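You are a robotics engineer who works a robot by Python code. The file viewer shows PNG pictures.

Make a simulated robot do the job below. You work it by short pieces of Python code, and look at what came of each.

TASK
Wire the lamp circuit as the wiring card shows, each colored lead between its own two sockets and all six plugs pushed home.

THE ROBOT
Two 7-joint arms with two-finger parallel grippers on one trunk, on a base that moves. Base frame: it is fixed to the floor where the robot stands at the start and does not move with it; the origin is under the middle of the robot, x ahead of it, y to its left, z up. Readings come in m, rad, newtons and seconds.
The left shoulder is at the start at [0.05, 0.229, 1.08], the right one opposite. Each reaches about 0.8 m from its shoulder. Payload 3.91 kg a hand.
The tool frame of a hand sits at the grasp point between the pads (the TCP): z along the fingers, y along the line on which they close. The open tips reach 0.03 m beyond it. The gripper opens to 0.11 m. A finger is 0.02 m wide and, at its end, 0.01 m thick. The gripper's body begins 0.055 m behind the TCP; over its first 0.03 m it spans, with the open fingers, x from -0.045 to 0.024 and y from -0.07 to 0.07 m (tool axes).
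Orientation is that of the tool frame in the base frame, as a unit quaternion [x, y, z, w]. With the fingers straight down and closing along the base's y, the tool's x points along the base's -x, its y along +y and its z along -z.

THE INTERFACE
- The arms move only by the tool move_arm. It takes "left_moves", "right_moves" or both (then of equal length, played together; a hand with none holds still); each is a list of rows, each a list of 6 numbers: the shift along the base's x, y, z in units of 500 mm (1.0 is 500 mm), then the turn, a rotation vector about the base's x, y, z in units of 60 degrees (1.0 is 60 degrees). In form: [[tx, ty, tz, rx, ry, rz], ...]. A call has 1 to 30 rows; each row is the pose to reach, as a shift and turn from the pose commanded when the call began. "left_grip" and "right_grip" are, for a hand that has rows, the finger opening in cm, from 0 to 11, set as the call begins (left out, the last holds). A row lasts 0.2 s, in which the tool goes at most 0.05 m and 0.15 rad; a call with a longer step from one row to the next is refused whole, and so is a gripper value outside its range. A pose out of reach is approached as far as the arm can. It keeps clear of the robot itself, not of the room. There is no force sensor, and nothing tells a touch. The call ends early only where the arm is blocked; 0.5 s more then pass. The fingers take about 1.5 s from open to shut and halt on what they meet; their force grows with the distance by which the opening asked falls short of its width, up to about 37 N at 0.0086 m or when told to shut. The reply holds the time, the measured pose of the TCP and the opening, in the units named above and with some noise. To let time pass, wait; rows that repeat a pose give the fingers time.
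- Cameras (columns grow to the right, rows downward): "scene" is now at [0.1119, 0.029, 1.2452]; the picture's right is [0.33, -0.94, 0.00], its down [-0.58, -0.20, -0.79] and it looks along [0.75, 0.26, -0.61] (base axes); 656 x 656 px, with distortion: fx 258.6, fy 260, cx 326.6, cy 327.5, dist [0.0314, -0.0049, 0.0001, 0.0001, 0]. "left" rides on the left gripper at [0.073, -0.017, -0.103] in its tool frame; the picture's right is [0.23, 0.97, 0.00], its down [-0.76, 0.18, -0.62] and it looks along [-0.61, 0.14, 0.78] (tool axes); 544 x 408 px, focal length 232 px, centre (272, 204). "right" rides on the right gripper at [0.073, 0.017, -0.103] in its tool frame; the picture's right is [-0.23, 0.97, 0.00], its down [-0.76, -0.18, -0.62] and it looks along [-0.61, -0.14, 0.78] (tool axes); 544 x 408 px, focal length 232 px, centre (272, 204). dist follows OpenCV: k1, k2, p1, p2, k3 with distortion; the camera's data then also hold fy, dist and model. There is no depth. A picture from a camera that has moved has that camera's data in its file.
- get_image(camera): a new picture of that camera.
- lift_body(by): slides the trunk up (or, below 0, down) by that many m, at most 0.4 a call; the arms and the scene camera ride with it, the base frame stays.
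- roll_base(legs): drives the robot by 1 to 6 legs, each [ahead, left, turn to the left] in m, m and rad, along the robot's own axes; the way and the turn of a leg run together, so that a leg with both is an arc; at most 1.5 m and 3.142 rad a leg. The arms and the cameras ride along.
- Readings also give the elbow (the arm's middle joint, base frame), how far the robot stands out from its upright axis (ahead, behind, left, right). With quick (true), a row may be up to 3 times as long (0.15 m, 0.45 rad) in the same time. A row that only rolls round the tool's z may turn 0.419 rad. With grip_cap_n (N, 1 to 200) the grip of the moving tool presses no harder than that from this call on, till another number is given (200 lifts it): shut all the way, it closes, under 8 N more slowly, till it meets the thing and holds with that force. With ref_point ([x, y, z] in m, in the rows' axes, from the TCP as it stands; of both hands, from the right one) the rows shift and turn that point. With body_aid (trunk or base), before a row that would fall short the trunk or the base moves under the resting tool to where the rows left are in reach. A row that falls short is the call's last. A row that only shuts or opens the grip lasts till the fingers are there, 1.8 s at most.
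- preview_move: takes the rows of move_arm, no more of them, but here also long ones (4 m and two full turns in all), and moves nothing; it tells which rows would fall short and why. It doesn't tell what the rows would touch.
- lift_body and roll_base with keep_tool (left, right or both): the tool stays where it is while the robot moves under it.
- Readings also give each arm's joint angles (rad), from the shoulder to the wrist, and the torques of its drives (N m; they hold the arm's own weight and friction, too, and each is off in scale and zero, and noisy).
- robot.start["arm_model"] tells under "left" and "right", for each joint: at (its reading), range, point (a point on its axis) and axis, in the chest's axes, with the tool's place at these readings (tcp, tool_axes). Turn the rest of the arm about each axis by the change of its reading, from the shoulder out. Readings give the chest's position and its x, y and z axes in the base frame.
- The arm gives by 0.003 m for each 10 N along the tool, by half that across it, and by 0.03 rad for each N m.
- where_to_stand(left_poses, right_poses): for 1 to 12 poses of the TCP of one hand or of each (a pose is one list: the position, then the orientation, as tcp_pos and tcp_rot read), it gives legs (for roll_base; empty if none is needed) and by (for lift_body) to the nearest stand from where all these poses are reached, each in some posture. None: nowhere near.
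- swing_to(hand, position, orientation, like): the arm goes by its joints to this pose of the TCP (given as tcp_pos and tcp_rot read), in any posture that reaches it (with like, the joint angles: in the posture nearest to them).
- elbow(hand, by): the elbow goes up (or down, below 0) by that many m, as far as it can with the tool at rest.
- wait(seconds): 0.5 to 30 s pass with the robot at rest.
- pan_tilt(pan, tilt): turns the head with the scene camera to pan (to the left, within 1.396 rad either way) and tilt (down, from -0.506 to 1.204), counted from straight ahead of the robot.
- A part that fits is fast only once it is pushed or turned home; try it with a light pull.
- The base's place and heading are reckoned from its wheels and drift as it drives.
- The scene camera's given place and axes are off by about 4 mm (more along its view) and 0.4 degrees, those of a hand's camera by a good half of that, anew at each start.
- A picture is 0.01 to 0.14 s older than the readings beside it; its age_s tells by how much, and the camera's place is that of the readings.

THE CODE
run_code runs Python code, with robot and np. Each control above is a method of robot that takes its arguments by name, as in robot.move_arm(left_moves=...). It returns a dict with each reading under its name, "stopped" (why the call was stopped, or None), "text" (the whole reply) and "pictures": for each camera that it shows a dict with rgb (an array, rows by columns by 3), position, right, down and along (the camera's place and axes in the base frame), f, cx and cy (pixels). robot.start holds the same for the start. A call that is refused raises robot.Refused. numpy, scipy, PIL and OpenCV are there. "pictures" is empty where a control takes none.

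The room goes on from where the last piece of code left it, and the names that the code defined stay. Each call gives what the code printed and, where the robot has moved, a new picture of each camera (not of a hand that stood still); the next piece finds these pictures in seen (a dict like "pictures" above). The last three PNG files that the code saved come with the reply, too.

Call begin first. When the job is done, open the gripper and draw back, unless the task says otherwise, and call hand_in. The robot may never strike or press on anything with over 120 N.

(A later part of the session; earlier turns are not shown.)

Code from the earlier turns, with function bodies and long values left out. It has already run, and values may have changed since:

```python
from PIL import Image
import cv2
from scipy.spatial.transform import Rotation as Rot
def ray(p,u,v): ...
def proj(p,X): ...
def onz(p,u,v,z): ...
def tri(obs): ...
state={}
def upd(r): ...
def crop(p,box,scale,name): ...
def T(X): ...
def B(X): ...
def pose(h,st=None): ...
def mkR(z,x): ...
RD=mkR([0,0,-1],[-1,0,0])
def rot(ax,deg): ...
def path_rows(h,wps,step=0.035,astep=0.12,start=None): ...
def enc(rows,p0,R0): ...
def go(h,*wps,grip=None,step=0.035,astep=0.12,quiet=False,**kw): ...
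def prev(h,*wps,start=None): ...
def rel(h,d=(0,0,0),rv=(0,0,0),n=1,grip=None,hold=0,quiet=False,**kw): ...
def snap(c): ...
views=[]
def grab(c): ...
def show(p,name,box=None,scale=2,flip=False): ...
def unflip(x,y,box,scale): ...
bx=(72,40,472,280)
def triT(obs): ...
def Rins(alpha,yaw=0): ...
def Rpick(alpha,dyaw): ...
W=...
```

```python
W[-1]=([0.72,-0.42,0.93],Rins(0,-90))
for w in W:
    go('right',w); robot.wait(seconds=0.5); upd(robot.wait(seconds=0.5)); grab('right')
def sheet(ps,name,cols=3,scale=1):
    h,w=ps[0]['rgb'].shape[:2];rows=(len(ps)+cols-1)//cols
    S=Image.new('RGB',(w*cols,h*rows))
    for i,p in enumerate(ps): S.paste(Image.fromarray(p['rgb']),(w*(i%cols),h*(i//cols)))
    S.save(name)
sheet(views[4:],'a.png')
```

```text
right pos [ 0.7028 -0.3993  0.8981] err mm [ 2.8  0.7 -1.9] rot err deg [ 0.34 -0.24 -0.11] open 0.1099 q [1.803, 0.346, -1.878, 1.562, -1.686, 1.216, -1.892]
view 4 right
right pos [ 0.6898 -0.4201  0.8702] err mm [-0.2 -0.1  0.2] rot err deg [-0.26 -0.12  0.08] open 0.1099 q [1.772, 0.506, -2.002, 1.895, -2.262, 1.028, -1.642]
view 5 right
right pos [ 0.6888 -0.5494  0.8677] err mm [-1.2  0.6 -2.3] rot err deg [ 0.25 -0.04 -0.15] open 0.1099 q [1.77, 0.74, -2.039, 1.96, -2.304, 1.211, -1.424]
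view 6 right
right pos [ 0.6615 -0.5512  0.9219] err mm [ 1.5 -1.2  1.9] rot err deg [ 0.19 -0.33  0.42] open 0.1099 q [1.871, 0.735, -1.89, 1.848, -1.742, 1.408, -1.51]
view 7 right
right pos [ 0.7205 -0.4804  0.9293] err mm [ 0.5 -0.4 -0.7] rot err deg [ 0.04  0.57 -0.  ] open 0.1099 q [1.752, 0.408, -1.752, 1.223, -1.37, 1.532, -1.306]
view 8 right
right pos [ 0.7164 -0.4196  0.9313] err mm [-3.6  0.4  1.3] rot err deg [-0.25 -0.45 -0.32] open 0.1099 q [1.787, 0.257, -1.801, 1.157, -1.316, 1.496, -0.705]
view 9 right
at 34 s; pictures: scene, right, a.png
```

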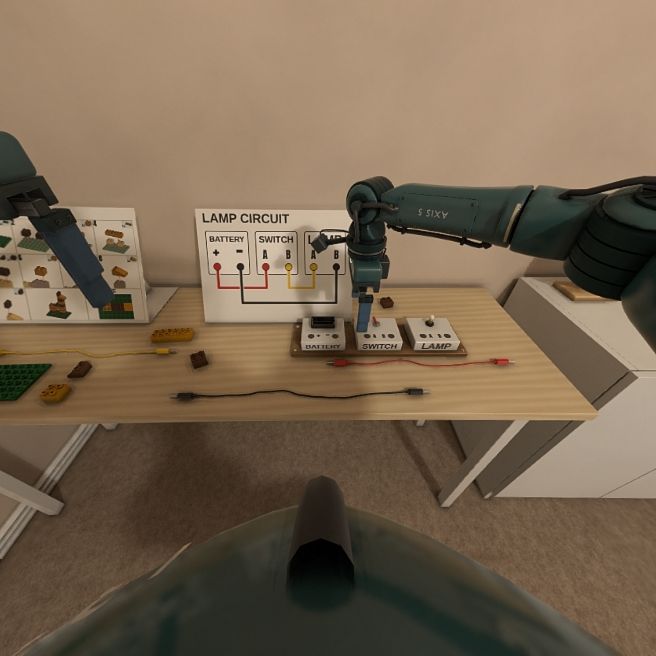

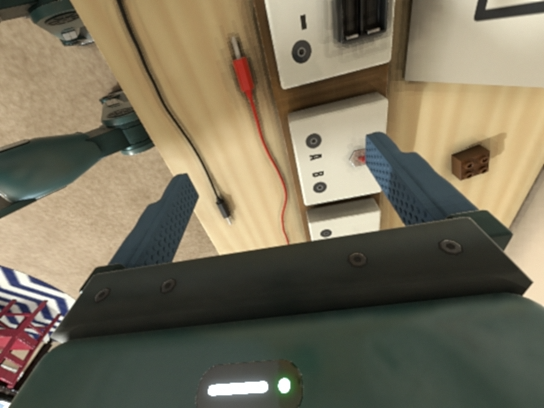

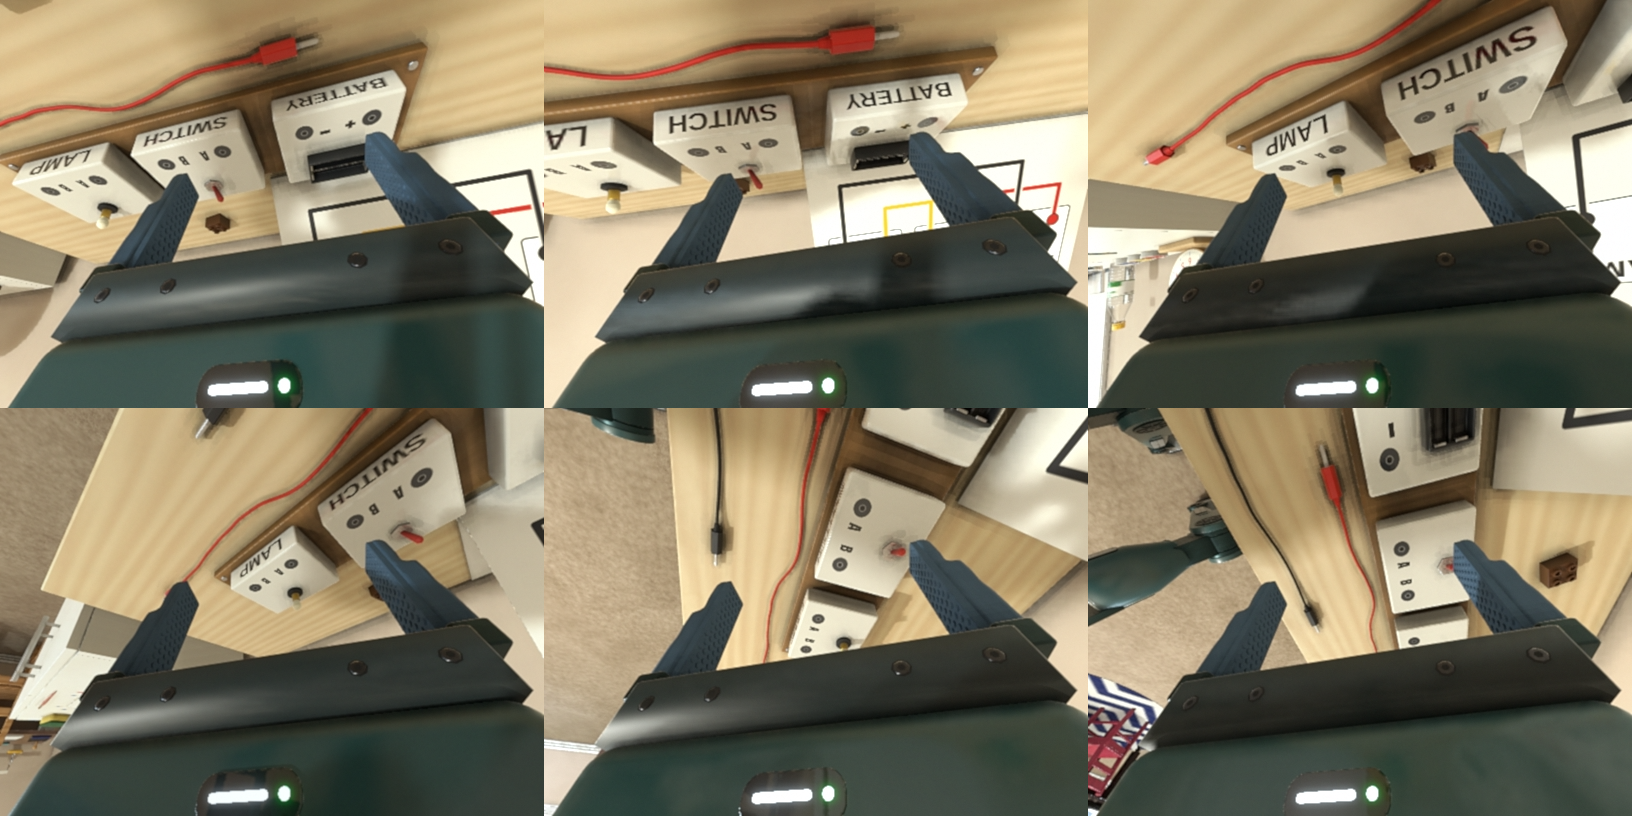

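```python
A=[];C=[];Q=[];S=[]
for i in range(10):
    r=upd(robot.wait(seconds=0.5));p,R=pose('right');A.append(np.r_[p*1e3,np.degrees((R*W[-1][1].inv()).as_rotvec())]);Q.append(r['right_joint angles'])
    c=robot.get_image(camera='right')['pictures']['right'];C.append(np.r_[T(c['position'])*1e3,T(c['along'])])
A=np.array(A);C=np.array(C);print(A);print(A.std(0));print(C);print(C.std(0));print(np.array(Q).std(0))
```

```text
[[ 716.4285 -419.3752  931.3       0.0028   -0.4132   -0.227 ]
 [ 716.4285 -419.3752  931.3       0.0028   -0.4132   -0.227 ]
 [ 716.4285 -419.3752  931.3       0.0028   -0.4132   -0.227 ]
 [ 716.4285 -419.3752  931.3       0.0028   -0.4132   -0.227 ]
 [ 716.4285 -419.3752  931.3       0.0028   -0.4132   -0.227 ]
 [ 716.4285 -419.3752  931.3       0.0028   -0.4132   -0.227 ]
 [ 716.4285 -419.3752  931.3       0.0028   -0.4132   -0.227 ]
 [ 716.4285 -419.3752  931.3       0.0028   -0.4132   -0.227 ]
 [ 716.4285 -419.3752  931.3       0.0028   -0.4132   -0.227 ]
 [ 716.4285 -419.3752  931.3       0.0028   -0.4132   -0.227 ]]
[0. 0. 0. 0. 0. 0.]
[[ 734.1421 -347.7241 1034.9      -0.1351   -0.6081   -0.7823]
 [ 734.1421 -347.7241 1034.9      -0.135    -0.6081   -0.7823]
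 [ 734.1421 -347.7241 1034.9      -0.135    -0.6081   -0.7823]
 [ 734.1421 -347.7241 1034.9      -0.135    -0.6081   -0.7823]
 [ 734.1421 -347.7241 1034.9      -0.135    -0.6081   -0.7823]
 [ 734.1421 -347.7241 1034.9      -0.135    -0.6081   -0.7823]
 [ 734.1421 -347.7241 1034.9      -0.135    -0.6081   -0.7823]
 [ 734.1421 -347.7241 1034.9      -0.135    -0.6081   -0.7823]
 [ 734.1421 -347.7241 1034.9      -0.135    -0.6081   -0.7823]
 [ 734.1421 -347.7241 1034.9      -0.135    -0.6081   -0.7823]]
[0. 0. 0. 0. 0. 0.]
[0. 0. 0. 0. 0. 0. 0.]
at 39 s; pictures: scene
```

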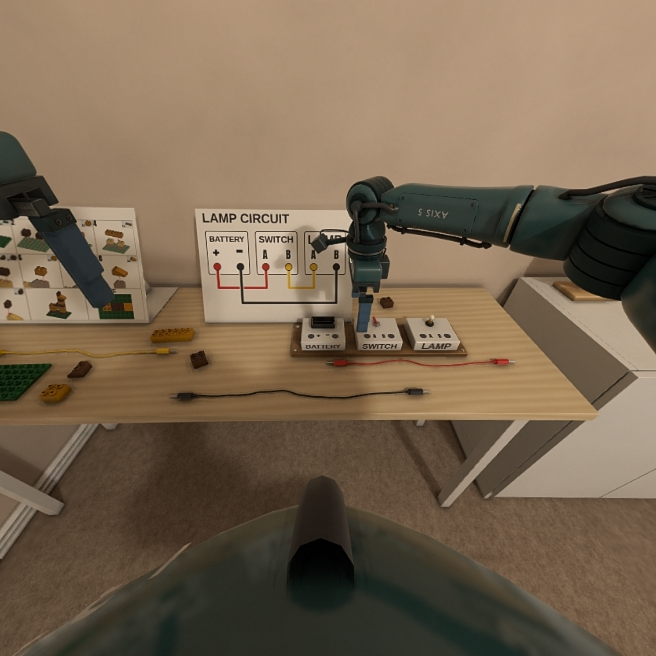

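```python
SOCK=np.array([[0.753,-0.3124,0.806],[0.7533,-0.3725,0.8053],[0.7533,-0.4524,0.8054],[0.7536,-0.5127,0.805],[0.7542,-0.593,0.8039],[0.7544,-0.6535,0.8037]])
def projN(p,XT):
    d=B(np.atleast_2d(XT))-p['position']
    z=d@p['along'];x=d@p['right']/z;y=d@p['down']/z
    if 'dist' in p:
        k1,k2,p1,p2,k3=p['dist'];r2=x*x+y*y;k=1+k1*r2+k2*r2*r2+k3*r2**3
        x,y=x*k+2*p1*x*y+p2*(r2+2*x*x),y*k+p1*(r2+2*y*y)+2*p2*x*y
    return np.column_stack([p['cx']+p['f']*x,p['cy']+p.get('fy',p['f'])*y])
def rect(p,c,hu,hv,res):
    # top view on plane z=c[2]; image up = +u, right = -v
    us=c[0]+np.arange(hu,-hu-1e-9,-res);vs=c[1]+np.arange(hv,-hv-1e-9,-res)
    U,V=np.meshgrid(us,vs,indexing='ij')
    uv=projN(p,np.column_stack([U.ravel(),V.ravel(),np.full(U.size,c[2])])).reshape(*U.shape,2).astype(np.float32)
    return cv2.remap(p['rgb'],uv[...,0],uv[...,1],cv2.INTER_CUBIC),U,V
def find_sock(p,c):
    uv=projN(p,c)[0];h,w=p['rgb'].shape[:2]
    if not(8<uv[0]<w-8 and 8<uv[1]<h-8) or (B(c)-p['position'])@p['along']<0: return None
    im,U,V=rect(p,c,0.018,0.018,0.0002)
    g=im.astype(float).mean(2)
    hi=np.percentile(g,75);lo=np.percentile(g,6)
    m=(g<(hi+lo)/2).astype(np.uint8)
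    cs,_=cv2.findContours(m,cv2.RETR_EXTERNAL,cv2.CHAIN_APPROX_NONE)
    for k in sorted(cs,key=cv2.contourArea,reverse=True):
        if len(k)<20: continue
        (x,y),(a,b),an=cv2.fitEllipse(k)
        if 70<a<96 and 70<b<96 and cv2.contourArea(k)>0.96*np.pi*a*b/4 and cv2.arcLength(k,True)<1.13*np.pi*(a+b)/2:
            X=np.array([c[0]+0.018-y*0.0002,c[1]+0.018-x*0.0002,c[2]])
            return projN(p,X)[0],X,(a*0.2,b*0.2)
    return None
obs=[]
def detect(i,verbose=True):
    for j in range(6):
        f=find_sock(views[i],SOCK[j])
        if f:
            obs.append((i,j,f[0]))
            if verbose: print(i,j,np.round(f[0],1),np.round((f[1]-SOCK[j])[:2]*1e3,1),np.round(f[2],1))
for i in range(len(views)):
    detect(i)
    p,R=pose('right',views[i]['st']);print('   cam in tool',R.inv().apply(T(views[i]['position'])-p),R.inv().apply(T(views[i]['along'])))
```

```text
0 0 [453.1 116.2] [-1.6 -2.3] [15.6 16. ]
0 1 [395.2 128.5] [-1.5 -1.9] [15.7 16. ]
0 2 [323.8 143.7] [-1.4 -2. ] [15.8 16.1]
0 3 [274.4 154.3] [-1.3 -1.5] [15.8 16. ]
0 4 [212.8 167.4] [-1.3 -1.7] [15.6 15.8]
   cam in tool [ 0.0727  0.0155 -0.1038] [-0.6055 -0.1438  0.7828]
1 2 [448.2 116.4] [-0.6 -0.2] [16.1 16.4]
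1 4 [283.9 151.7] [-0.2  0. ] [15.9 16.1]
1 5 [222.5 164.8] [-0.1  0. ] [15.9 16.1]
   cam in tool [ 0.0732  0.0164 -0.1033] [-0.6084 -0.14    0.7812]
2 0 [463. 113.] [-0.5 -0.8] [15.8 16.2]
2 2 [295.9 149. ] [-0.2 -0.3] [15.9 16. ]
2 3 [233.9 162.4] [-0.3  0.2] [15.7 15.9]
2 4 [158.4 178.6] [-0.2 -0. ] [15.6 15.8]
2 5 [106.6 189.8] [-0.2  0.3] [15.6 16. ]
   cam in tool [ 0.0713  0.016  -0.1021] [-0.6067 -0.1404  0.7824]
3 0 [295.8 147.4] [-0.3 -0.3] [16.  16.2]
3 1 [233.6 160.7] [-0.2 -0.1] [16.  16.1]
3 2 [157.9 177.1] [-0.1  0. ] [15.5 15.8]
3 3 [105.9 188.3] [-0.1  0.3] [15.6 15.9]
3 4 [ 42.2 202. ] [-0.1 -0.4] [15.4 16. ]
   cam in tool [ 0.0716  0.0172 -0.1034] [-0.6075 -0.1405  0.7818]
4 0 [371.3 117.2] [-0.3 -0.8] [15.7 16.2]
4 1 [303.8 132.7] [ 0.1 -0.9] [15.8 16.3]
4 2 [222.2 151.4] [ 0.  -1.2] [16.  16.1]
4 3 [166.2 164.2] [ 0.1 -1.2] [15.5 16.1]
4 4 [ 97.6 180. ] [ 0.5 -2.3] [15.4 16.1]
4 5 [ 50.3 190.9] [ 0.7 -2.5] [15.3 16.1]
   cam in tool [ 0.071   0.0152 -0.1051] [-0.6041 -0.1402  0.7845]
5 0 [383. 122.] [-3.6 -1.4] [14.9 16.3]
5 2 [223.9 142.9] [-3.  -0.3] [15.6 16.1]
5 3 [154.3 152.1] [-2.6  0.3] [16.  16.2]
5 4 [ 59.6 164.5] [-1.1 -0.5] [15.5 16.3]
   cam in tool [ 0.0721  0.0168 -0.1038] [-0.6075 -0.1436  0.7812]
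6 2 [424.2  84.7] [-3.1  1.4] [15.7 16.2]
6 3 [336.2 117. ] [-2.6  1.9] [15.8 16.3]
6 4 [249.2 149.2] [-0.9  1.4] [16.  16.4]
6 5 [198.9 167.7] [-0.7  1.2] [15.1 16.3]
   cam in tool [ 0.0721  0.0171 -0.1044] [-0.606  -0.1381  0.7834]
7 2 [421.   69.6] [0.  0.6] [16.  16.3]
7 3 [354.7 113.4] [0.4 0.9] [15.8 16.2]
7 4 [290.9 155.6] [1.2 0.4] [15.8 16. ]
7 5 [254.9 179.4] [1.4 0.2] [15.5 15.9]
   cam in tool [ 0.0731  0.0171 -0.1029] [-0.6089 -0.1421  0.7804]
8 2 [318.   99.6] [ 2.2 -1.5] [16.  16.1]
8 3 [295.5 156.1] [ 2.2 -1.5] [16.  16.2]
8 4 [273.8 210.5] [ 2.1 -2.5] [15.8 15.9]
8 5 [261.5 241. ] [ 2.1 -2.7] [15.2 15.8]
   cam in tool [ 0.0717  0.0159 -0.1054] [-0.6072 -0.1406  0.782 ]
9 1 [301.   51.6] [ 1.6 -1.9] [16.1 16.2]
9 2 [313.1 140.5] [ 2.  -1.7] [16.  16.1]
9 3 [319.4 187.1] [ 2.  -1.8] [15.5 15.9]
9 4 [325.6 232.8] [ 1.9 -2.8] [14.9 15.6]
   cam in tool [ 0.0717  0.0182 -0.1035] [-0.6087 -0.1382  0.7813]
at 39 s; pictures: none, as the robot has not moved
```

```python
go('right',([0.60,-0.62,1.0],Rins(0,-45)),([0.55,-0.72,1.02],RD))
WL=[([0.62,-0.15,1.0],RD),([0.72,-0.33,0.91],RD),([0.70,-0.45,0.90],Rins(20,-10)),([0.69,-0.40,0.87],Rins(40,-15)),([0.69,-0.50,0.87],Rins(40,-35)),([0.72,-0.38,0.89],Rins(25,-60)),([0.72,-0.30,0.90],Rins(20,-90)),([0.72,-0.36,0.93],Rins(0,-30)),([0.68,-0.38,0.93],Rins(0,30))]
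prev('left',*WL)
```

```text
right pos [ 0.5521 -0.7187  1.0197] err mm [ 2.1  1.3 -0.3] rot err deg [0.02 0.11 0.18] open 0.1099 q [2.014, 1.278, -1.663, 1.852, -1.349, 1.855, -2.552]
every row is in reach
at 42 s; pictures: scene, right
```

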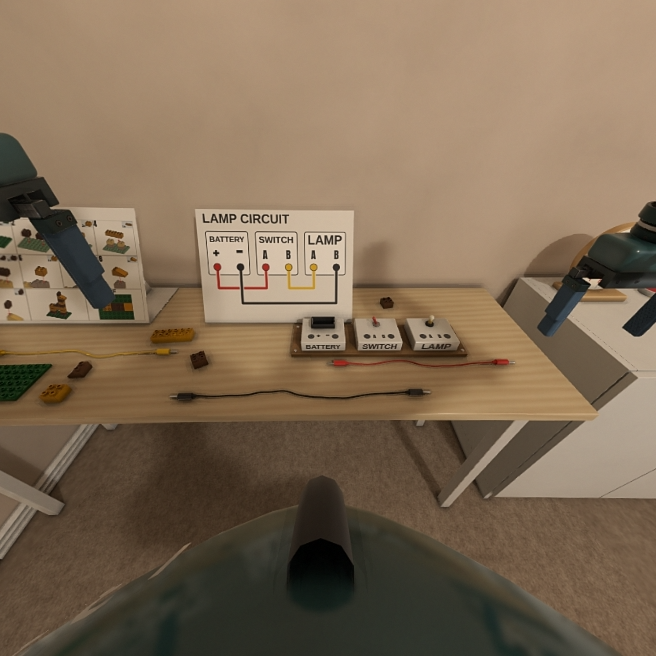

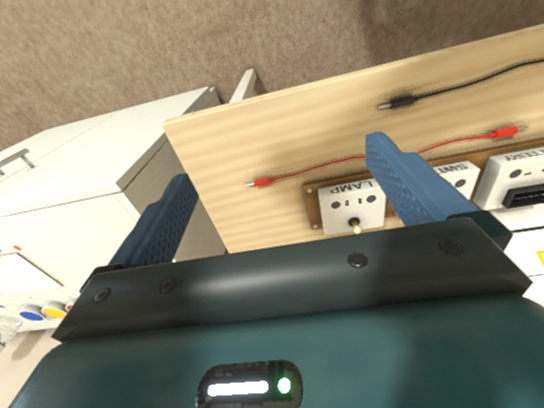

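```python
grab('right')
n0=len(views)
for w in WL:
    go('left',w); upd(robot.wait(seconds=0.5)); grab('left')
sheet(views[n0:],'a.png')
for i in range(n0-1,len(views)): detect(i)
```

```text
view 10 right
left pos [ 0.6173 -0.1489  1.0018] err mm [-2.7  1.1  1.8] rot err deg [ 0.16  0.2  -0.04] open 0.11 q [1.902, 0.771, -1.651, 1.738, 1.833, -1.684, 0.979]
view 11 left
left pos [ 0.721  -0.3331  0.9084] err mm [ 1.  -3.1 -1.6] rot err deg [-0.34  0.07 -0.04] open 0.11 q [1.686, 0.089, -1.712, 0.998, 1.742, -1.52, 0.904]
view 12 left
left pos [ 0.701  -0.4497  0.8987] err mm [ 1.   0.3 -1.3] rot err deg [ 0.23 -0.11 -0.01] open 0.11 q [1.703, -0.099, -1.778, 1.14, 1.466, -1.265, 1.114]
view 13 left
left pos [ 0.6895 -0.3979  0.8721] err mm [-0.5  2.1  2.1] rot err deg [ 0.1  -0.26  0.07] open 0.11 q [1.742, 0.143, -1.96, 1.651, 0.958, -1.045, 1.534]
view 14 left
left pos [ 0.6897 -0.4999  0.8698] err mm [-0.3  0.1 -0.2] rot err deg [-0.24  0.08 -0.25] open 0.11 q [1.693, -0.056, -1.925, 1.379, 1.11, -0.819, 1.131]
view 15 left
left pos [ 0.721  -0.3823  0.891 ] err mm [ 1.  -2.3  1. ] rot err deg [-0.06  0.11 -0.14] open 0.11 q [1.688, 0.234, -1.808, 1.311, 1.735, -0.962, 0.007]
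view 16 left
left pos [ 0.7191 -0.2996  0.9001] err mm [-0.9  0.4  0.1] rot err deg [ 0.19 -0.37 -0.24] open 0.11 q [1.635, 0.374, -1.684, 1.234, 1.89, -1.244, -0.763]
view 17 left
left pos [ 0.7186 -0.3584  0.9284] err mm [-1.4  1.6 -1.6] rot err deg [ 0.1  -0.05  0.03] open 0.11 q [1.803, -0.019, -1.887, 0.908, 1.951, -1.473, 0.354]
view 18 left
left pos [ 0.6819 -0.3805  0.9311] err mm [ 1.9 -0.5  1.1] rot err deg [-0.13  0.22  0.28] open 0.11 q [1.89, -0.016, -1.963, 1.091, 2.047, -1.391, 1.532]
view 19 left
10 1 [515.1 173.3] [-0.1  1.9] [15.3 16. ]
10 4 [370.7 198.5] [0.6 1.6] [15.3 15.8]
10 5 [335.3 204.7] [0.8 1.6] [15.5 16. ]
11 1 [ 96.  158.9] [ 3.  -4.7] [15.8 16.2]
11 2 [ 33.1 147. ] [ 3.  -5.3] [15.9 16.2]
12 0 [283.1 162.1] [ 0.7 -2.2] [16. 16.]
12 1 [222.4 149.1] [ 0.7 -1.9] [16.  16.1]
12 2 [134.1 130.4] [ 0.7 -2. ] [16.1 16.2]
12 3 [ 61.7 115. ] [ 0.7 -1.9] [16.1 16.2]
13 0 [419.3 155.1] [-1.9 -3.4] [15.9 16.3]
13 1 [355.8 149.8] [-1.6 -2.9] [15.8 16.2]
13 2 [271.4 142.6] [-1.8 -3.2] [16.  16.1]
13 3 [208.3 137.3] [-1.8 -3.1] [15.8 16.2]
13 4 [124.5 130.3] [-1.4 -4. ] [15.9 16.4]
13 5 [ 61.8 125. ] [-1.5 -4.2] [16.1 16.5]
14 0 [391.2 149.3] [-1.7 -2.5] [16.1 16.7]
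14 1 [318.  142.6] [-0.5 -2.1] [16.5 16.9]
14 2 [227.8 134. ] [-1.1 -2.6] [15.8 16.2]
14 3 [165.4 128.1] [-0.6 -3. ] [15.2 16.1]
14 4 [ 88.2 121. ] [ 1.  -5.7] [15.6 16.4]
15 1 [521.1 128.3] [-3.1 -0.9] [14.6 15.4]
15 2 [375.2 138.6] [-3.4 -0.5] [15.9 16.4]
15 3 [299.4 143.9] [-3.1  0. ] [16.1 16.4]
15 4 [224.8 149.5] [-1.3 -1.3] [15.7 16.6]
16 0 [402.4  54.4] [-3.  -0.9] [16.1 16.2]
16 1 [320.4 111.1] [-2.7 -0.7] [16.5 16.6]
16 2 [256.2 155.4] [-2.7 -0.6] [15.9 16. ]
16 3 [224.9 176.9] [-2.8 -0.8] [15.5 16. ]
16 4 [195.5 197.3] [-2.4 -2.9] [15.6 16.1]
16 5 [179.  208.6] [-2.5 -3.6] [15.2 16.7]
17 0 [315.9 116.6] [-0.3 -1.7] [16.  16.3]
17 1 [294.7 163.4] [-0.4 -2.6] [15.9 16.2]
17 2 [277.1 202.3] [-0.5 -3.4] [15.8 16. ]
17 3 [268.2 222. ] [-0.8 -4.8] [15.7 16.1]
17 4 [259.6 241. ] [-1.1 -8.3] [14.  16.5]
18 0 [323.4 137.5] [-0.3 -2.6] [16.  16.1]
18 1 [267.  153.4] [-0.3 -2.5] [15.9 16.1]
18 2 [199.2 172.5] [-0.4 -2.6] [15.8 16.1]
19 0 [270.6 199.3] [ 1.4 -2.4] [15.7 16.1]
19 1 [231.6 170.3] [ 1.4 -2. ] [16.  16.1]
19 2 [165.9 121.4] [ 1.4 -2.1] [16.  16.2]
19 3 [102.2  74. ] [ 1.2 -1.9] [16.1 16.3]
at 61 s; pictures: scene, left, a.png
```

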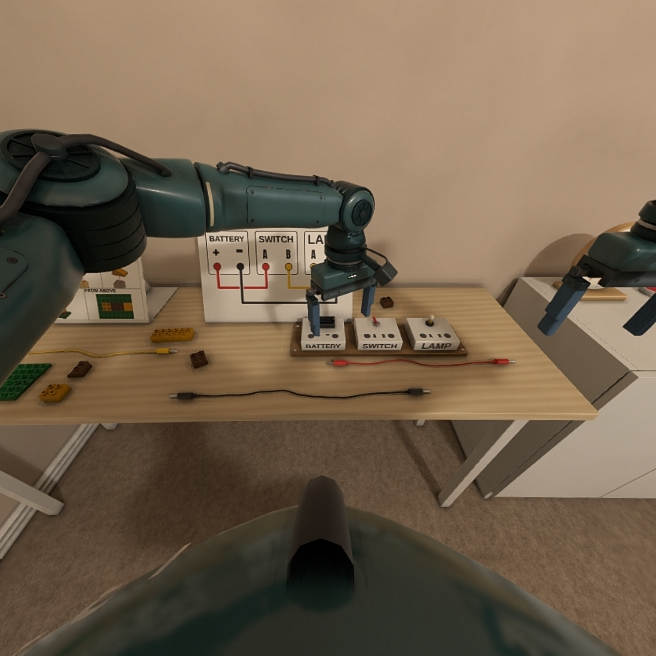

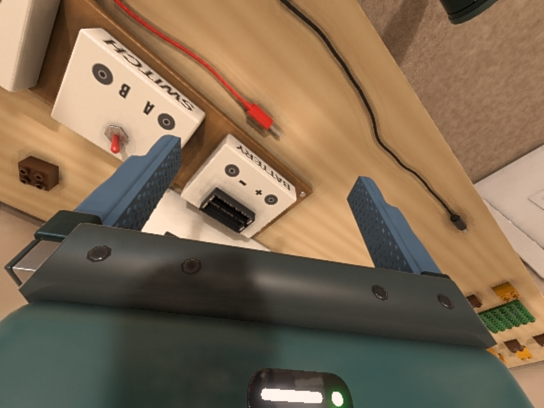

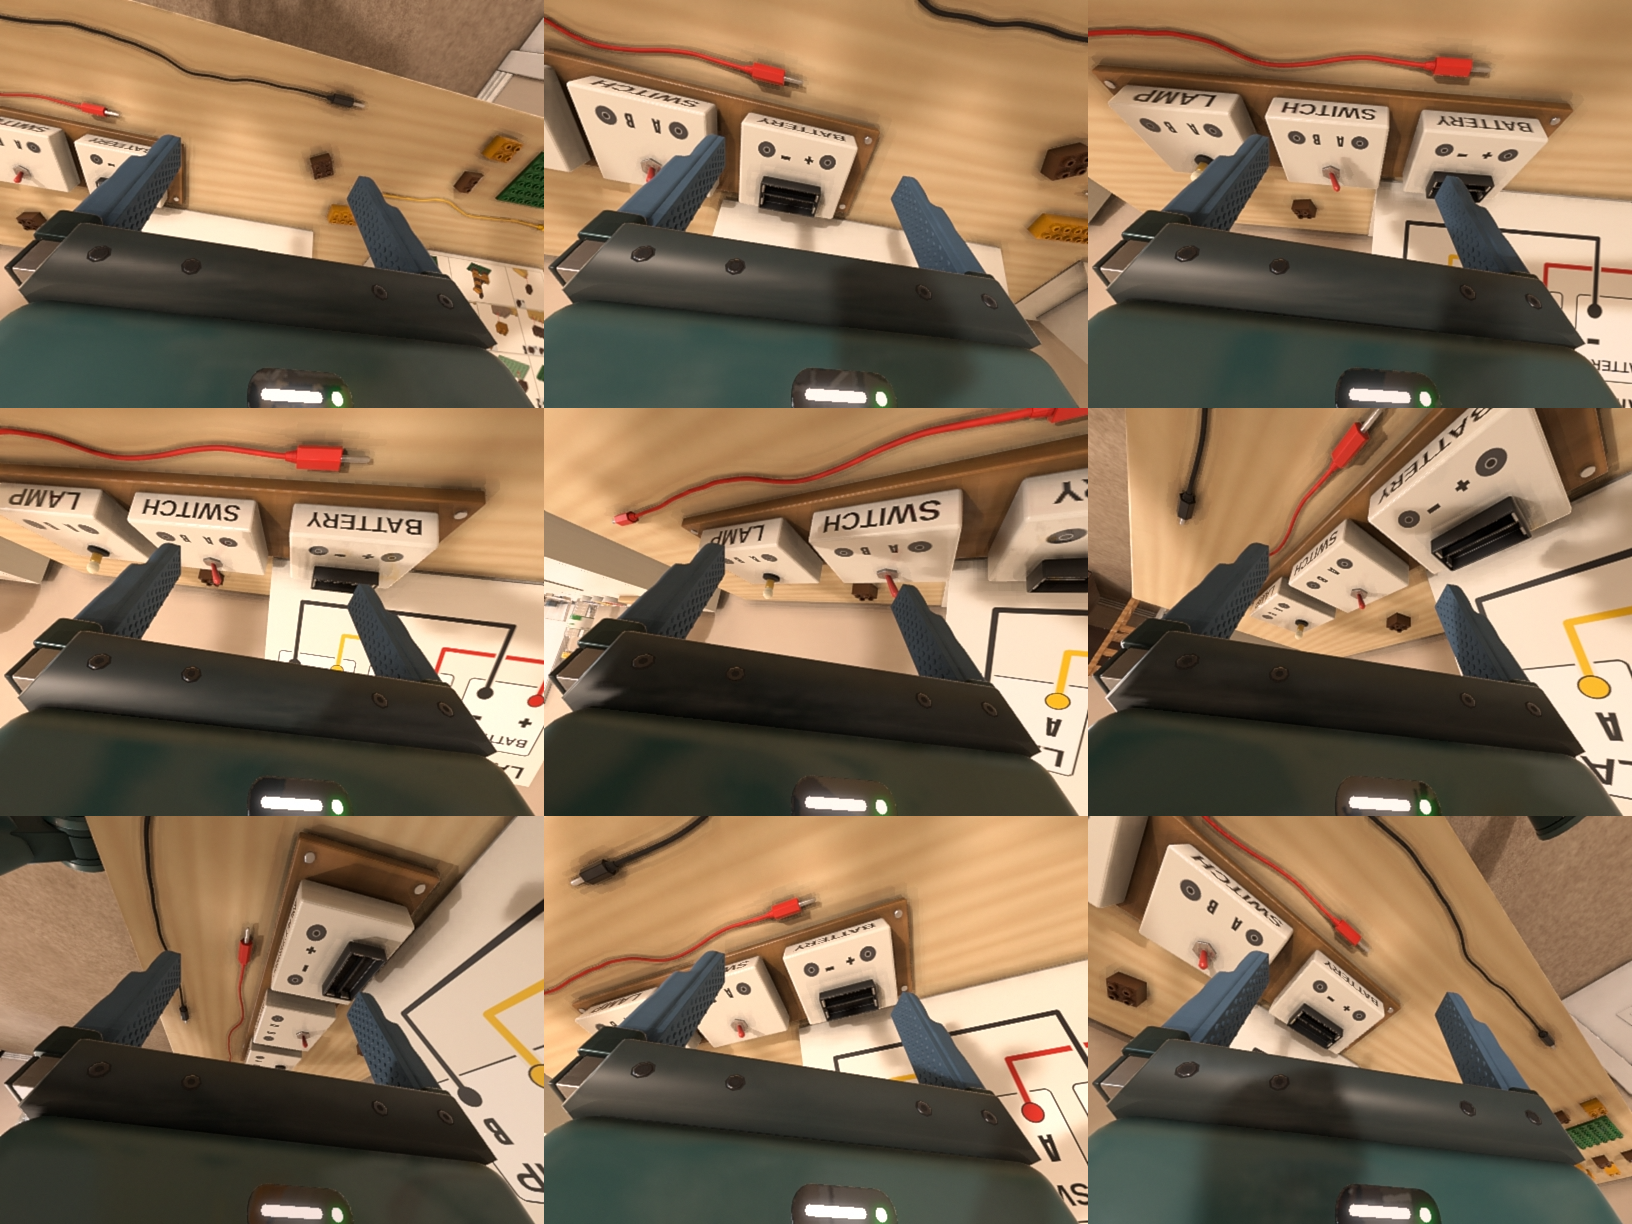

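```python
from scipy.optimize import least_squares
def camT(p):
    M=np.column_stack([T(p['right']),T(p['down']),T(p['along'])])
    return T(p['position']),Rot.from_matrix(M)
NOM={}
for h in('left','right'):
    ps=[];Rs=[]
    for v in views:
        if v['cam']==h:
            p,R=pose(h,v['st']);c,Rc=camT(v);ps.append(R.inv().apply(c-p));Rs.append((R.inv()*Rc).as_quat())
    NOM[h]=(np.mean(ps,0),Rot.from_quat(Rs).mean());print(h,NOM[h][0],np.std(ps,0),NOM[h][1].as_matrix().T)
def toolest(v):
    h=v['cam'];p,R=pose(h,v['st']);c,Rc=camT(v)
    R2=Rc*NOM[h][1].inv();p2=c-R2.apply(NOM[h][0])
    return (p+p2)/2,Rot.from_quat([R.as_quat(),R2.as_quat()]).mean()
F=232.4
def pc(c,Rc,X,f=F):
    d=Rc.inv().apply(np.atleast_2d(X)-c);return np.column_stack([271.5+f*d[:,0]/d[:,2],203.5+f*d[:,1]/d[:,2]])
TE=[toolest(v) for v in views]
def unpack(x):
    M={'left':(NOM['left'][0]+x[0:3]*1e-3,NOM['left'][1]*Rot.from_rotvec(np.radians(x[3:6]))),'right':(NOM['right'][0]+x[6:9]*1e-3,NOM['right'][1]*Rot.from_rotvec(np.radians(x[9:12])))}
    S=SOCK+x[12:30].reshape(6,3)*1e-3
    return M,S,x[30:32],x[32:].reshape(-1,6)
def res(x):
    M,S,df,N=unpack(x);out=[]
    cams=[]
    for i,v in enumerate(views):
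        p,R=TE[i];p=p+N[i,:3]*1e-3;R=Rot.from_rotvec(np.radians(N[i,3:]))*R
        m=M[v['cam']];cams.append((p+R.apply(m[0]),R*m[1],F+df[0 if v['cam']=='left' else 1]))
    for i,j,uv in obs: out.append((pc(cams[i][0],cams[i][1],S[j],cams[i][2])[0]-uv)/0.15)
    out.append((N[:,:3]/0.6).ravel());out.append((N[:,3:]/0.08).ravel())
    out.append(x[[0,1,2,6,7,8]]/2.0);out.append(x[[3,4,5,9,10,11]]/0.3);out.append(df/1.0)
    out.append((S[:,2]-S[:,2].mean())/0.0001)
    return np.concatenate(out)
sol=least_squares(res,np.zeros(32+6*len(views)),loss='soft_l1')
MOUNT,S_,df,N=unpack(sol.x)
print(sol.x[:12],df);print(S_);print(np.diff(S_,axis=0));print('pix rms',np.sqrt(np.mean((sol.fun[:2*len(obs)]*0.15)**2)),N.std(0))
cov=np.linalg.inv(sol.jac.T@sol.jac);print(np.sqrt(np.diag(cov))[:32])
```

```text
left [ 0.0733 -0.0176 -0.1032] [0.0012 0.0007 0.0006] [[ 0.2268  0.9739  0.0007]
 [-0.7613  0.1777 -0.6236]
 [-0.6075  0.1409  0.7818]]
right [ 0.072   0.0165 -0.1038] [0.0007 0.0008 0.0009] [[-0.2267  0.974  -0.0005]
 [-0.7617 -0.1776 -0.6232]
 [-0.607  -0.1409  0.7821]]
[ 0.2785  0.4918  2.6525  0.1799  0.052  -0.0599  0.2634 -0.6341  2.4712  0.0696 -0.239  -0.0273] [0.3417 0.4133]
[[ 0.7529 -0.3139  0.803 ]
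 [ 0.753  -0.3739  0.803 ]
 [ 0.7532 -0.4538  0.8029]
 [ 0.7533 -0.5138  0.8029]
 [ 0.7534 -0.5937  0.803 ]
 [ 0.7536 -0.6537  0.803 ]]
[[ 0.0001 -0.06    0.    ]
 [ 0.0001 -0.08   -0.0001]
 [ 0.0001 -0.0599  0.    ]
 [ 0.0002 -0.08    0.    ]
 [ 0.0001 -0.06   -0.    ]]
pix rms 0.03403520542290989 [0.4638 0.3754 0.2217 0.0193 0.0145 0.0275]
[0.6756 0.4645 0.7689 0.0859 0.0837 0.0631 0.6839 0.4726 0.8108 0.1158 0.0677 0.0617 0.3389 0.3865 0.6375 0.3158 0.3469 0.6368 0.3087 0.3429 0.6325 0.3263
 0.3723 0.6331 0.372  0.4397 0.6332 0.4249 0.5211 0.6364 0.6556 0.709 ]
at 61 s; pictures: none, as the robot has not moved
```

```python
SOCK=S_.copy();FF={'left':F+df[0],'right':F+df[1]}
def setcam(v,p,R):
    m=MOUNT[v['cam']];c=p+R.apply(m[0]);Rc=R*m[1];Mx=Rc.as_matrix()
    v.setdefault('raw',{k:v[k] for k in('position','right','down','along')})
    v.update(position=B(c),right=B(Mx[:,0]),down=B(Mx[:,1]),along=B(Mx[:,2]),f=FF[v['cam']],cx=271.5,cy=203.5,tool=(p,R))
for i,v in enumerate(views):
    p,R=TE[i];setcam(v,p+N[i,:3]*1e-3,Rot.from_rotvec(np.radians(N[i,3:]))*R)
def grab(c,refine=True,verbose=True):
    v=snap(c);views.append(v)
    if c=='scene':
        print('view',len(views)-1,c);return v
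    p,R=toolest(v);setcam(v,p,R);v['tool0']=(p,R)
    ob=[]
    if refine:
        for j in range(6):
            f=find_sock(v,SOCK[j])
            if f and np.linalg.norm(f[1]-SOCK[j])<0.009: ob.append((j,f[0]))
    if ob:
        m=MOUNT[c]
        def rs(x):
            p2=p+x[:3]*1e-3;R2=Rot.from_rotvec(np.radians(x[3:]))*R
            return np.concatenate([(pc(p2+R2.apply(m[0]),R2*m[1],SOCK[j],FF[c])[0]-uv)/0.12 for j,uv in ob]+[x[:3]/0.6,x[3:]/0.08])
        s=least_squares(rs,np.zeros(6),loss='soft_l1');x=s.x
        setcam(v,p+x[:3]*1e-3,Rot.from_rotvec(np.radians(x[3:]))*R)
        if verbose: print('view',len(views)-1,c,'socks',[j for j,_ in ob],'corr',np.round(x,2),'cost',round(s.cost,1),'tool',v['tool'][0])
    elif verbose: print('view',len(views)-1,c,'no sockets','tool',p)
    return v
from PIL import ImageDraw
def zoom(v,X,half=40,scale=8,marks=(),uv=None,lines=()):
    uv=projN(v,X)[0] if uv is None else uv
    x0,y0=int(round(uv[0]))-half,int(round(uv[1]))-half
    im=Image.fromarray(v['rgb']).crop((x0,y0,x0+2*half,y0+2*half)).resize((2*half*scale,2*half*scale),Image.BICUBIC)
    d=ImageDraw.Draw(im)
    tp=lambda q:((q[0]-x0+0.5)*scale,(q[1]-y0+0.5)*scale)
    for k in range((x0//10+1)*10,x0+2*half,10): x=(k-x0+0.5)*scale;d.line([(x,0),(x,8)],fill=(0,0,255));d.text((x+2,8),str(k),fill=(0,0,255))
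    for k in range((y0//10+1)*10,y0+2*half,10): y=(k-y0+0.5)*scale;d.line([(0,y),(8,y)],fill=(0,0,255));d.text((10,y-5),str(k),fill=(0,0,255))
    for m in marks:
        x,y=tp(projN(v,m)[0]);d.line([(x-5,y),(x+5,y)],fill=(0,255,0));d.line([(x,y-5),(x,y+5)],fill=(0,255,0))
    for L in lines:
        d.line([tp(q) for q in projN(v,np.array(L))],fill=(0,255,255))
    return im
def tile(ims,name,cols=2):
    w=max(i.width for i in ims);h=max(i.height for i in ims);rows=(len(ims)+cols-1)//cols
    S=Image.new('RGB',(w*cols,h*rows))
    for i,m in enumerate(ims): S.paste(m,(w*(i%cols),h*(i//cols)))
    S.save(name)
X=[0.6965,-0.378,0.768]
tile([zoom(views[i],X,50,7) for i in(5,14,3,17)],'a.png')
```

```text
at 61 s; pictures: a.png
```

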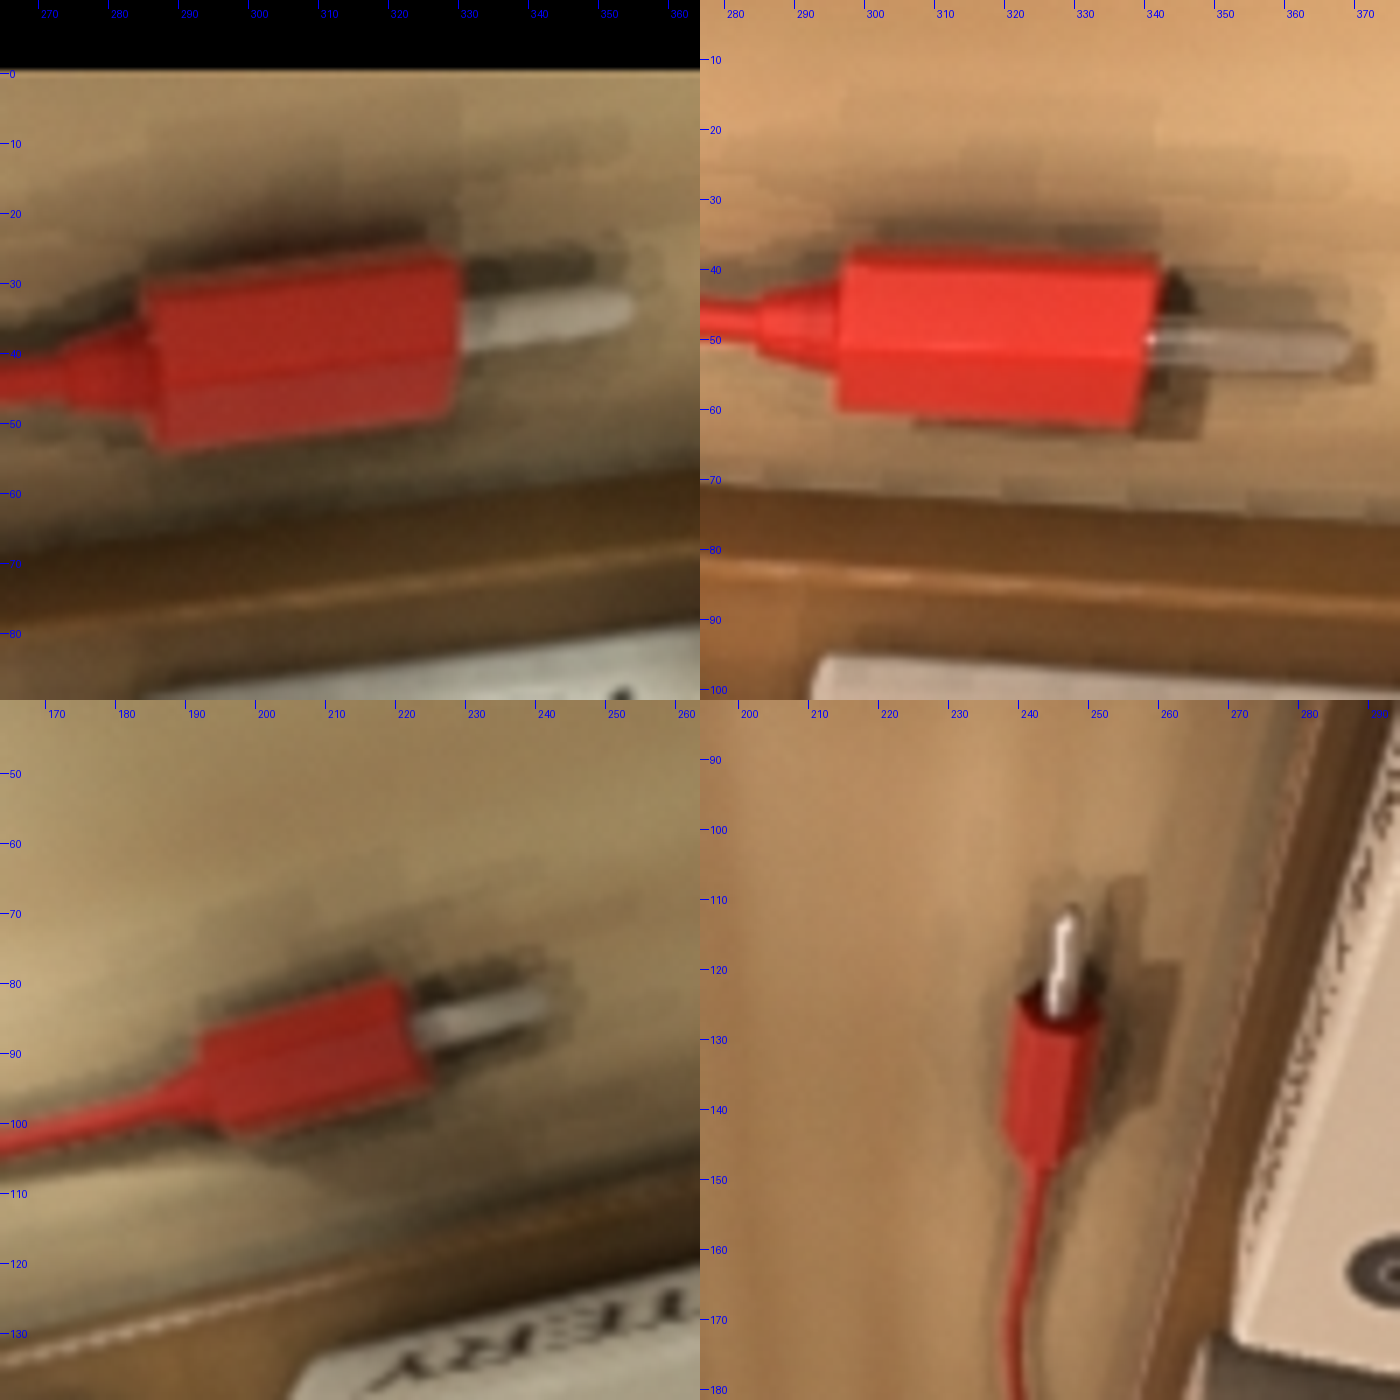

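```python
V=views
print('tip',triT([(V[5],355.3,33.8),(V[14],370,51.5),(V[3],242,82.3),(V[17],247.3,110.8)]))
print('neck',triT([(V[5],273,44.5),(V[14],284.5,47),(V[3],185.5,97.5),(V[17],243,149)]))
print('corner rear (upper front edge)',triT([(V[5],288,45),(V[14],296.5,50.5)]))
print('corner front (upper front edge)',triT([(V[5],330,39.5),(V[14],340,52.3)]))
print('corner rear (upper back edge)',triT([(V[5],286.5,54.3),(V[14],296,60),(V[3],195,99)]))
print('corner front (upper back edge)',triT([(V[5],328.5,49),(V[14],338.7,63),(V[3],224.5,92)]))
def plug_lines(c,d,up=(0,0,1),L=0.028,r=0.0075,pin=0.018,roll=0):
    d=np.array(d,float);d/=np.linalg.norm(d);up=np.array(up,float);up=up-d*(up@d);up/=np.linalg.norm(up);s=np.cross(up,d);c=np.array(c)
    ring=[s*np.cos(a)*r+up*np.sin(a)*r for a in np.radians(np.arange(0,361,60)+roll)]
    Ls=[[c+d*L/2+q for q in ring],[c-d*L/2+q for q in ring]]+[[c+d*L/2+q,c-d*L/2+q] for q in ring[:6]]
    Ls.append([c+d*L/2,c+d*(L/2+pin)])
    return Ls
im,U,Vv=rect(V[12],[0.76,-0.36,0.803],0.09,0.12,0.0002);Image.fromarray(im).save('a.png')
def fing_lines(v,op):
    p,R=v['tool'];Ls=[]
    for s in(-1,1):
        Ls.append([p+R.apply(q) for q in[(0.01,s*op/2,-0.03),(0.01,s*op/2,0.03),(-0.01,s*op/2,0.03),(-0.01,s*op/2,-0.03)]])
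    return Ls
ims=[]
for i,uvs in((3,[(180,190),(380,150)]),(12,[(165,150),(365,195)])):
    for uv in uvs: ims.append(zoom(V[i],None,40,8,uv=uv,lines=fing_lines(V[i],0.11)))
tile(ims,'b.png')
```

```text
tip (array([ 0.6956, -0.351 ,  0.7675]), [array([ 0.1, -0.3]), array([-0.1,  0.4]), array([-0.1, -0.5]), array([0.4, 0.2])])
neck (array([ 0.6965, -0.4064,  0.7669]), [array([-0.4, -0.7]), array([-0.8,  1.1]), array([ 0.9, -0.1]), array([-0.3,  0.1])])
corner rear (upper front edge) (array([ 0.693 , -0.3973,  0.7724]), [array([-0. , -0.6]), array([-0. ,  0.6])])
corner front (upper front edge) (array([ 0.6925, -0.3699,  0.7726]), [array([ 0. , -0.6]), array([-0.1,  0.6])])
corner rear (upper back edge) (array([ 0.699 , -0.3974,  0.7733]), [array([ 0.9, -0.9]), array([-0.1, -0.1]), array([-0.4,  0.7])])
corner front (upper back edge) (array([ 0.6996, -0.3689,  0.7729]), [array([ 0.6, -0.4]), array([ 0.6, -0.4]), array([-0.6,  0.7])])
at 61 s; pictures: a.png, b.png
```

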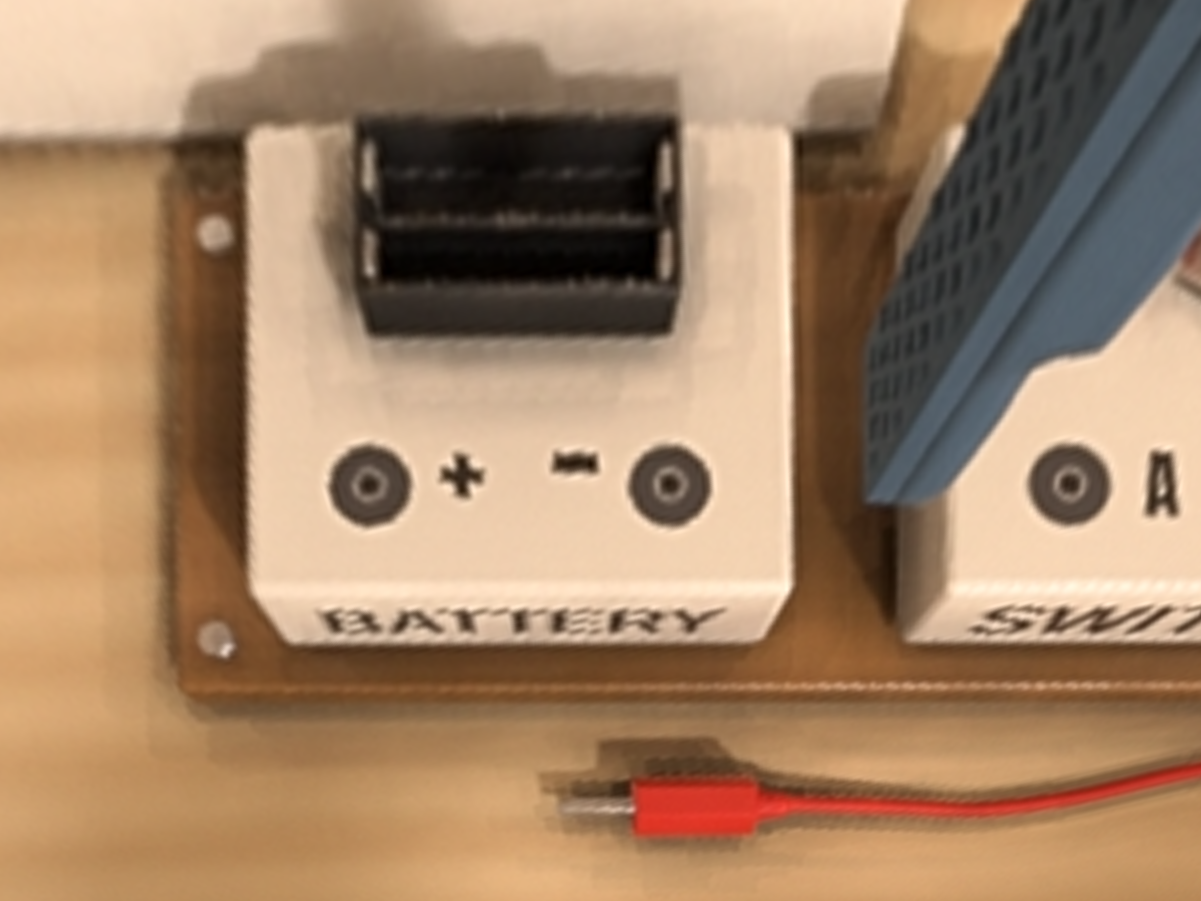

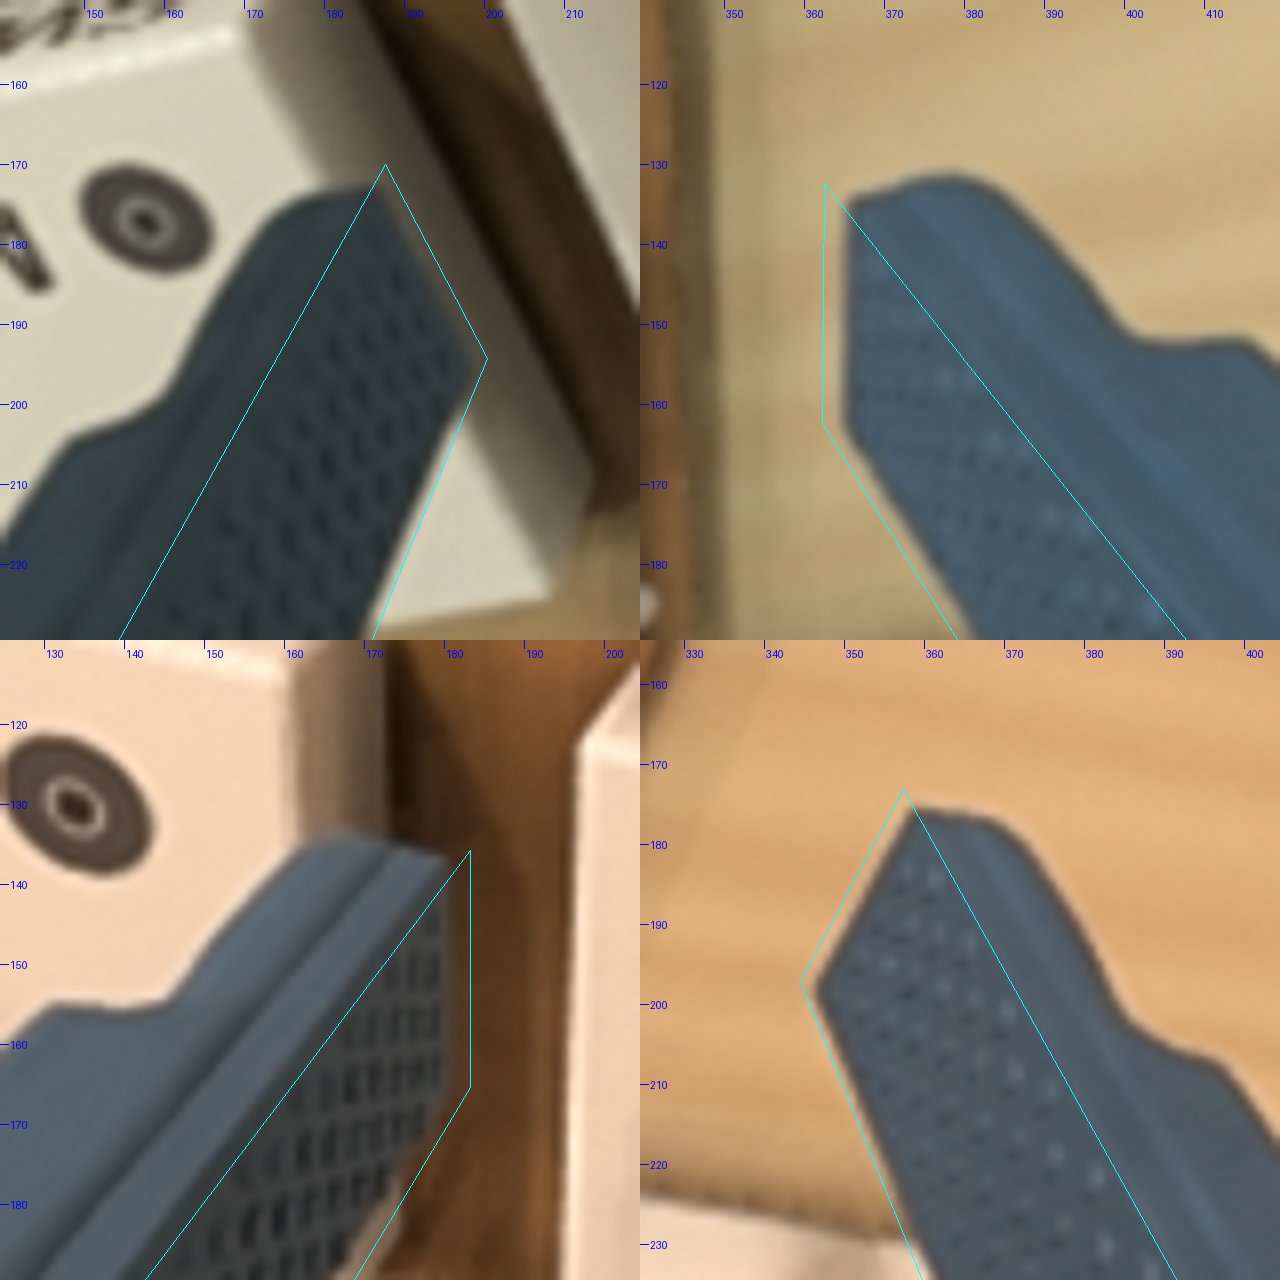

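```python
def tool_ray(h,u,v):
    m=MOUNT[h];d=m[1].apply([(u-271.5)/FF[h],(v-203.5)/FF[h],1]);return m[0],d
def on_y(h,u,v,y):
    o,d=tool_ray(h,u,v);return o+d*(y-o[1])/d[1]
for h,uv,y in(('right',(186.3,172.7),-.055),('right',(198.3,195.5),-.055),('right',(365.3,134.7),.055),('right',(365,163),.055),('left',(180.3,136.7),-.055),('left',(180.3,166),-.055),('left',(358.7,175.5),.055),('left',(346.3,198.5),.055)):
    print(h,on_y(h,*uv,y))
go('left',([0.64,-0.15,0.95],RD),grip=3.0);rel('left',hold=5)
rel('right',grip=3.0,hold=5)
a=grab('right');b=grab('left')
tile([zoom(a,None,60,6,uv=(275,170),lines=fing_lines(a,state['right_opening'])),zoom(b,None,60,6,uv=(270,170),lines=fing_lines(b,state['left_opening']))],'a.png')
```

```text
right [ 0.0099 -0.055   0.0268]
right [-0.0085 -0.055   0.0266]
right [0.0107 0.055  0.025 ]
right [-0.0075  0.055   0.0247]
left [ 0.0119 -0.055   0.0243]
left [-0.0068 -0.055   0.0238]
left [0.01   0.055  0.0272]
left [-0.0089  0.055   0.0271]
left pos [ 0.6396 -0.1513  0.9501] err mm [-0.4 -1.3  0.1] rot err deg [-0.43  0.2  -0.04] open 0.0304 q [2.039, 0.698, -2.012, 1.691, 1.915, -1.405, 0.894]
left pos [ 0.6396 -0.1514  0.9499] open 0.0304 tq [15.48, -0.72, 6.54, -1.59, 0.0, 0.0, 0.09]
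right pos [ 0.5518 -0.7186  1.0194] open 0.0299 tq [8.23, -2.59, 6.25, -2.35, 0.09, 0.13, 0.02]
view 20 right socks [1, 2, 3, 4] corr [ 0.43 -0.39  0.11 -0.03 -0.03 -0.04] cost 0.9 tool [ 0.5525 -0.7192  1.0198]
view 21 left socks [0, 1] corr [ 0.16  0.27 -0.15  0.02 -0.    0.02] cost 0.3 tool [ 0.6401 -0.1511  0.9501]
at 67 s; pictures: scene, right, left, a.png
```

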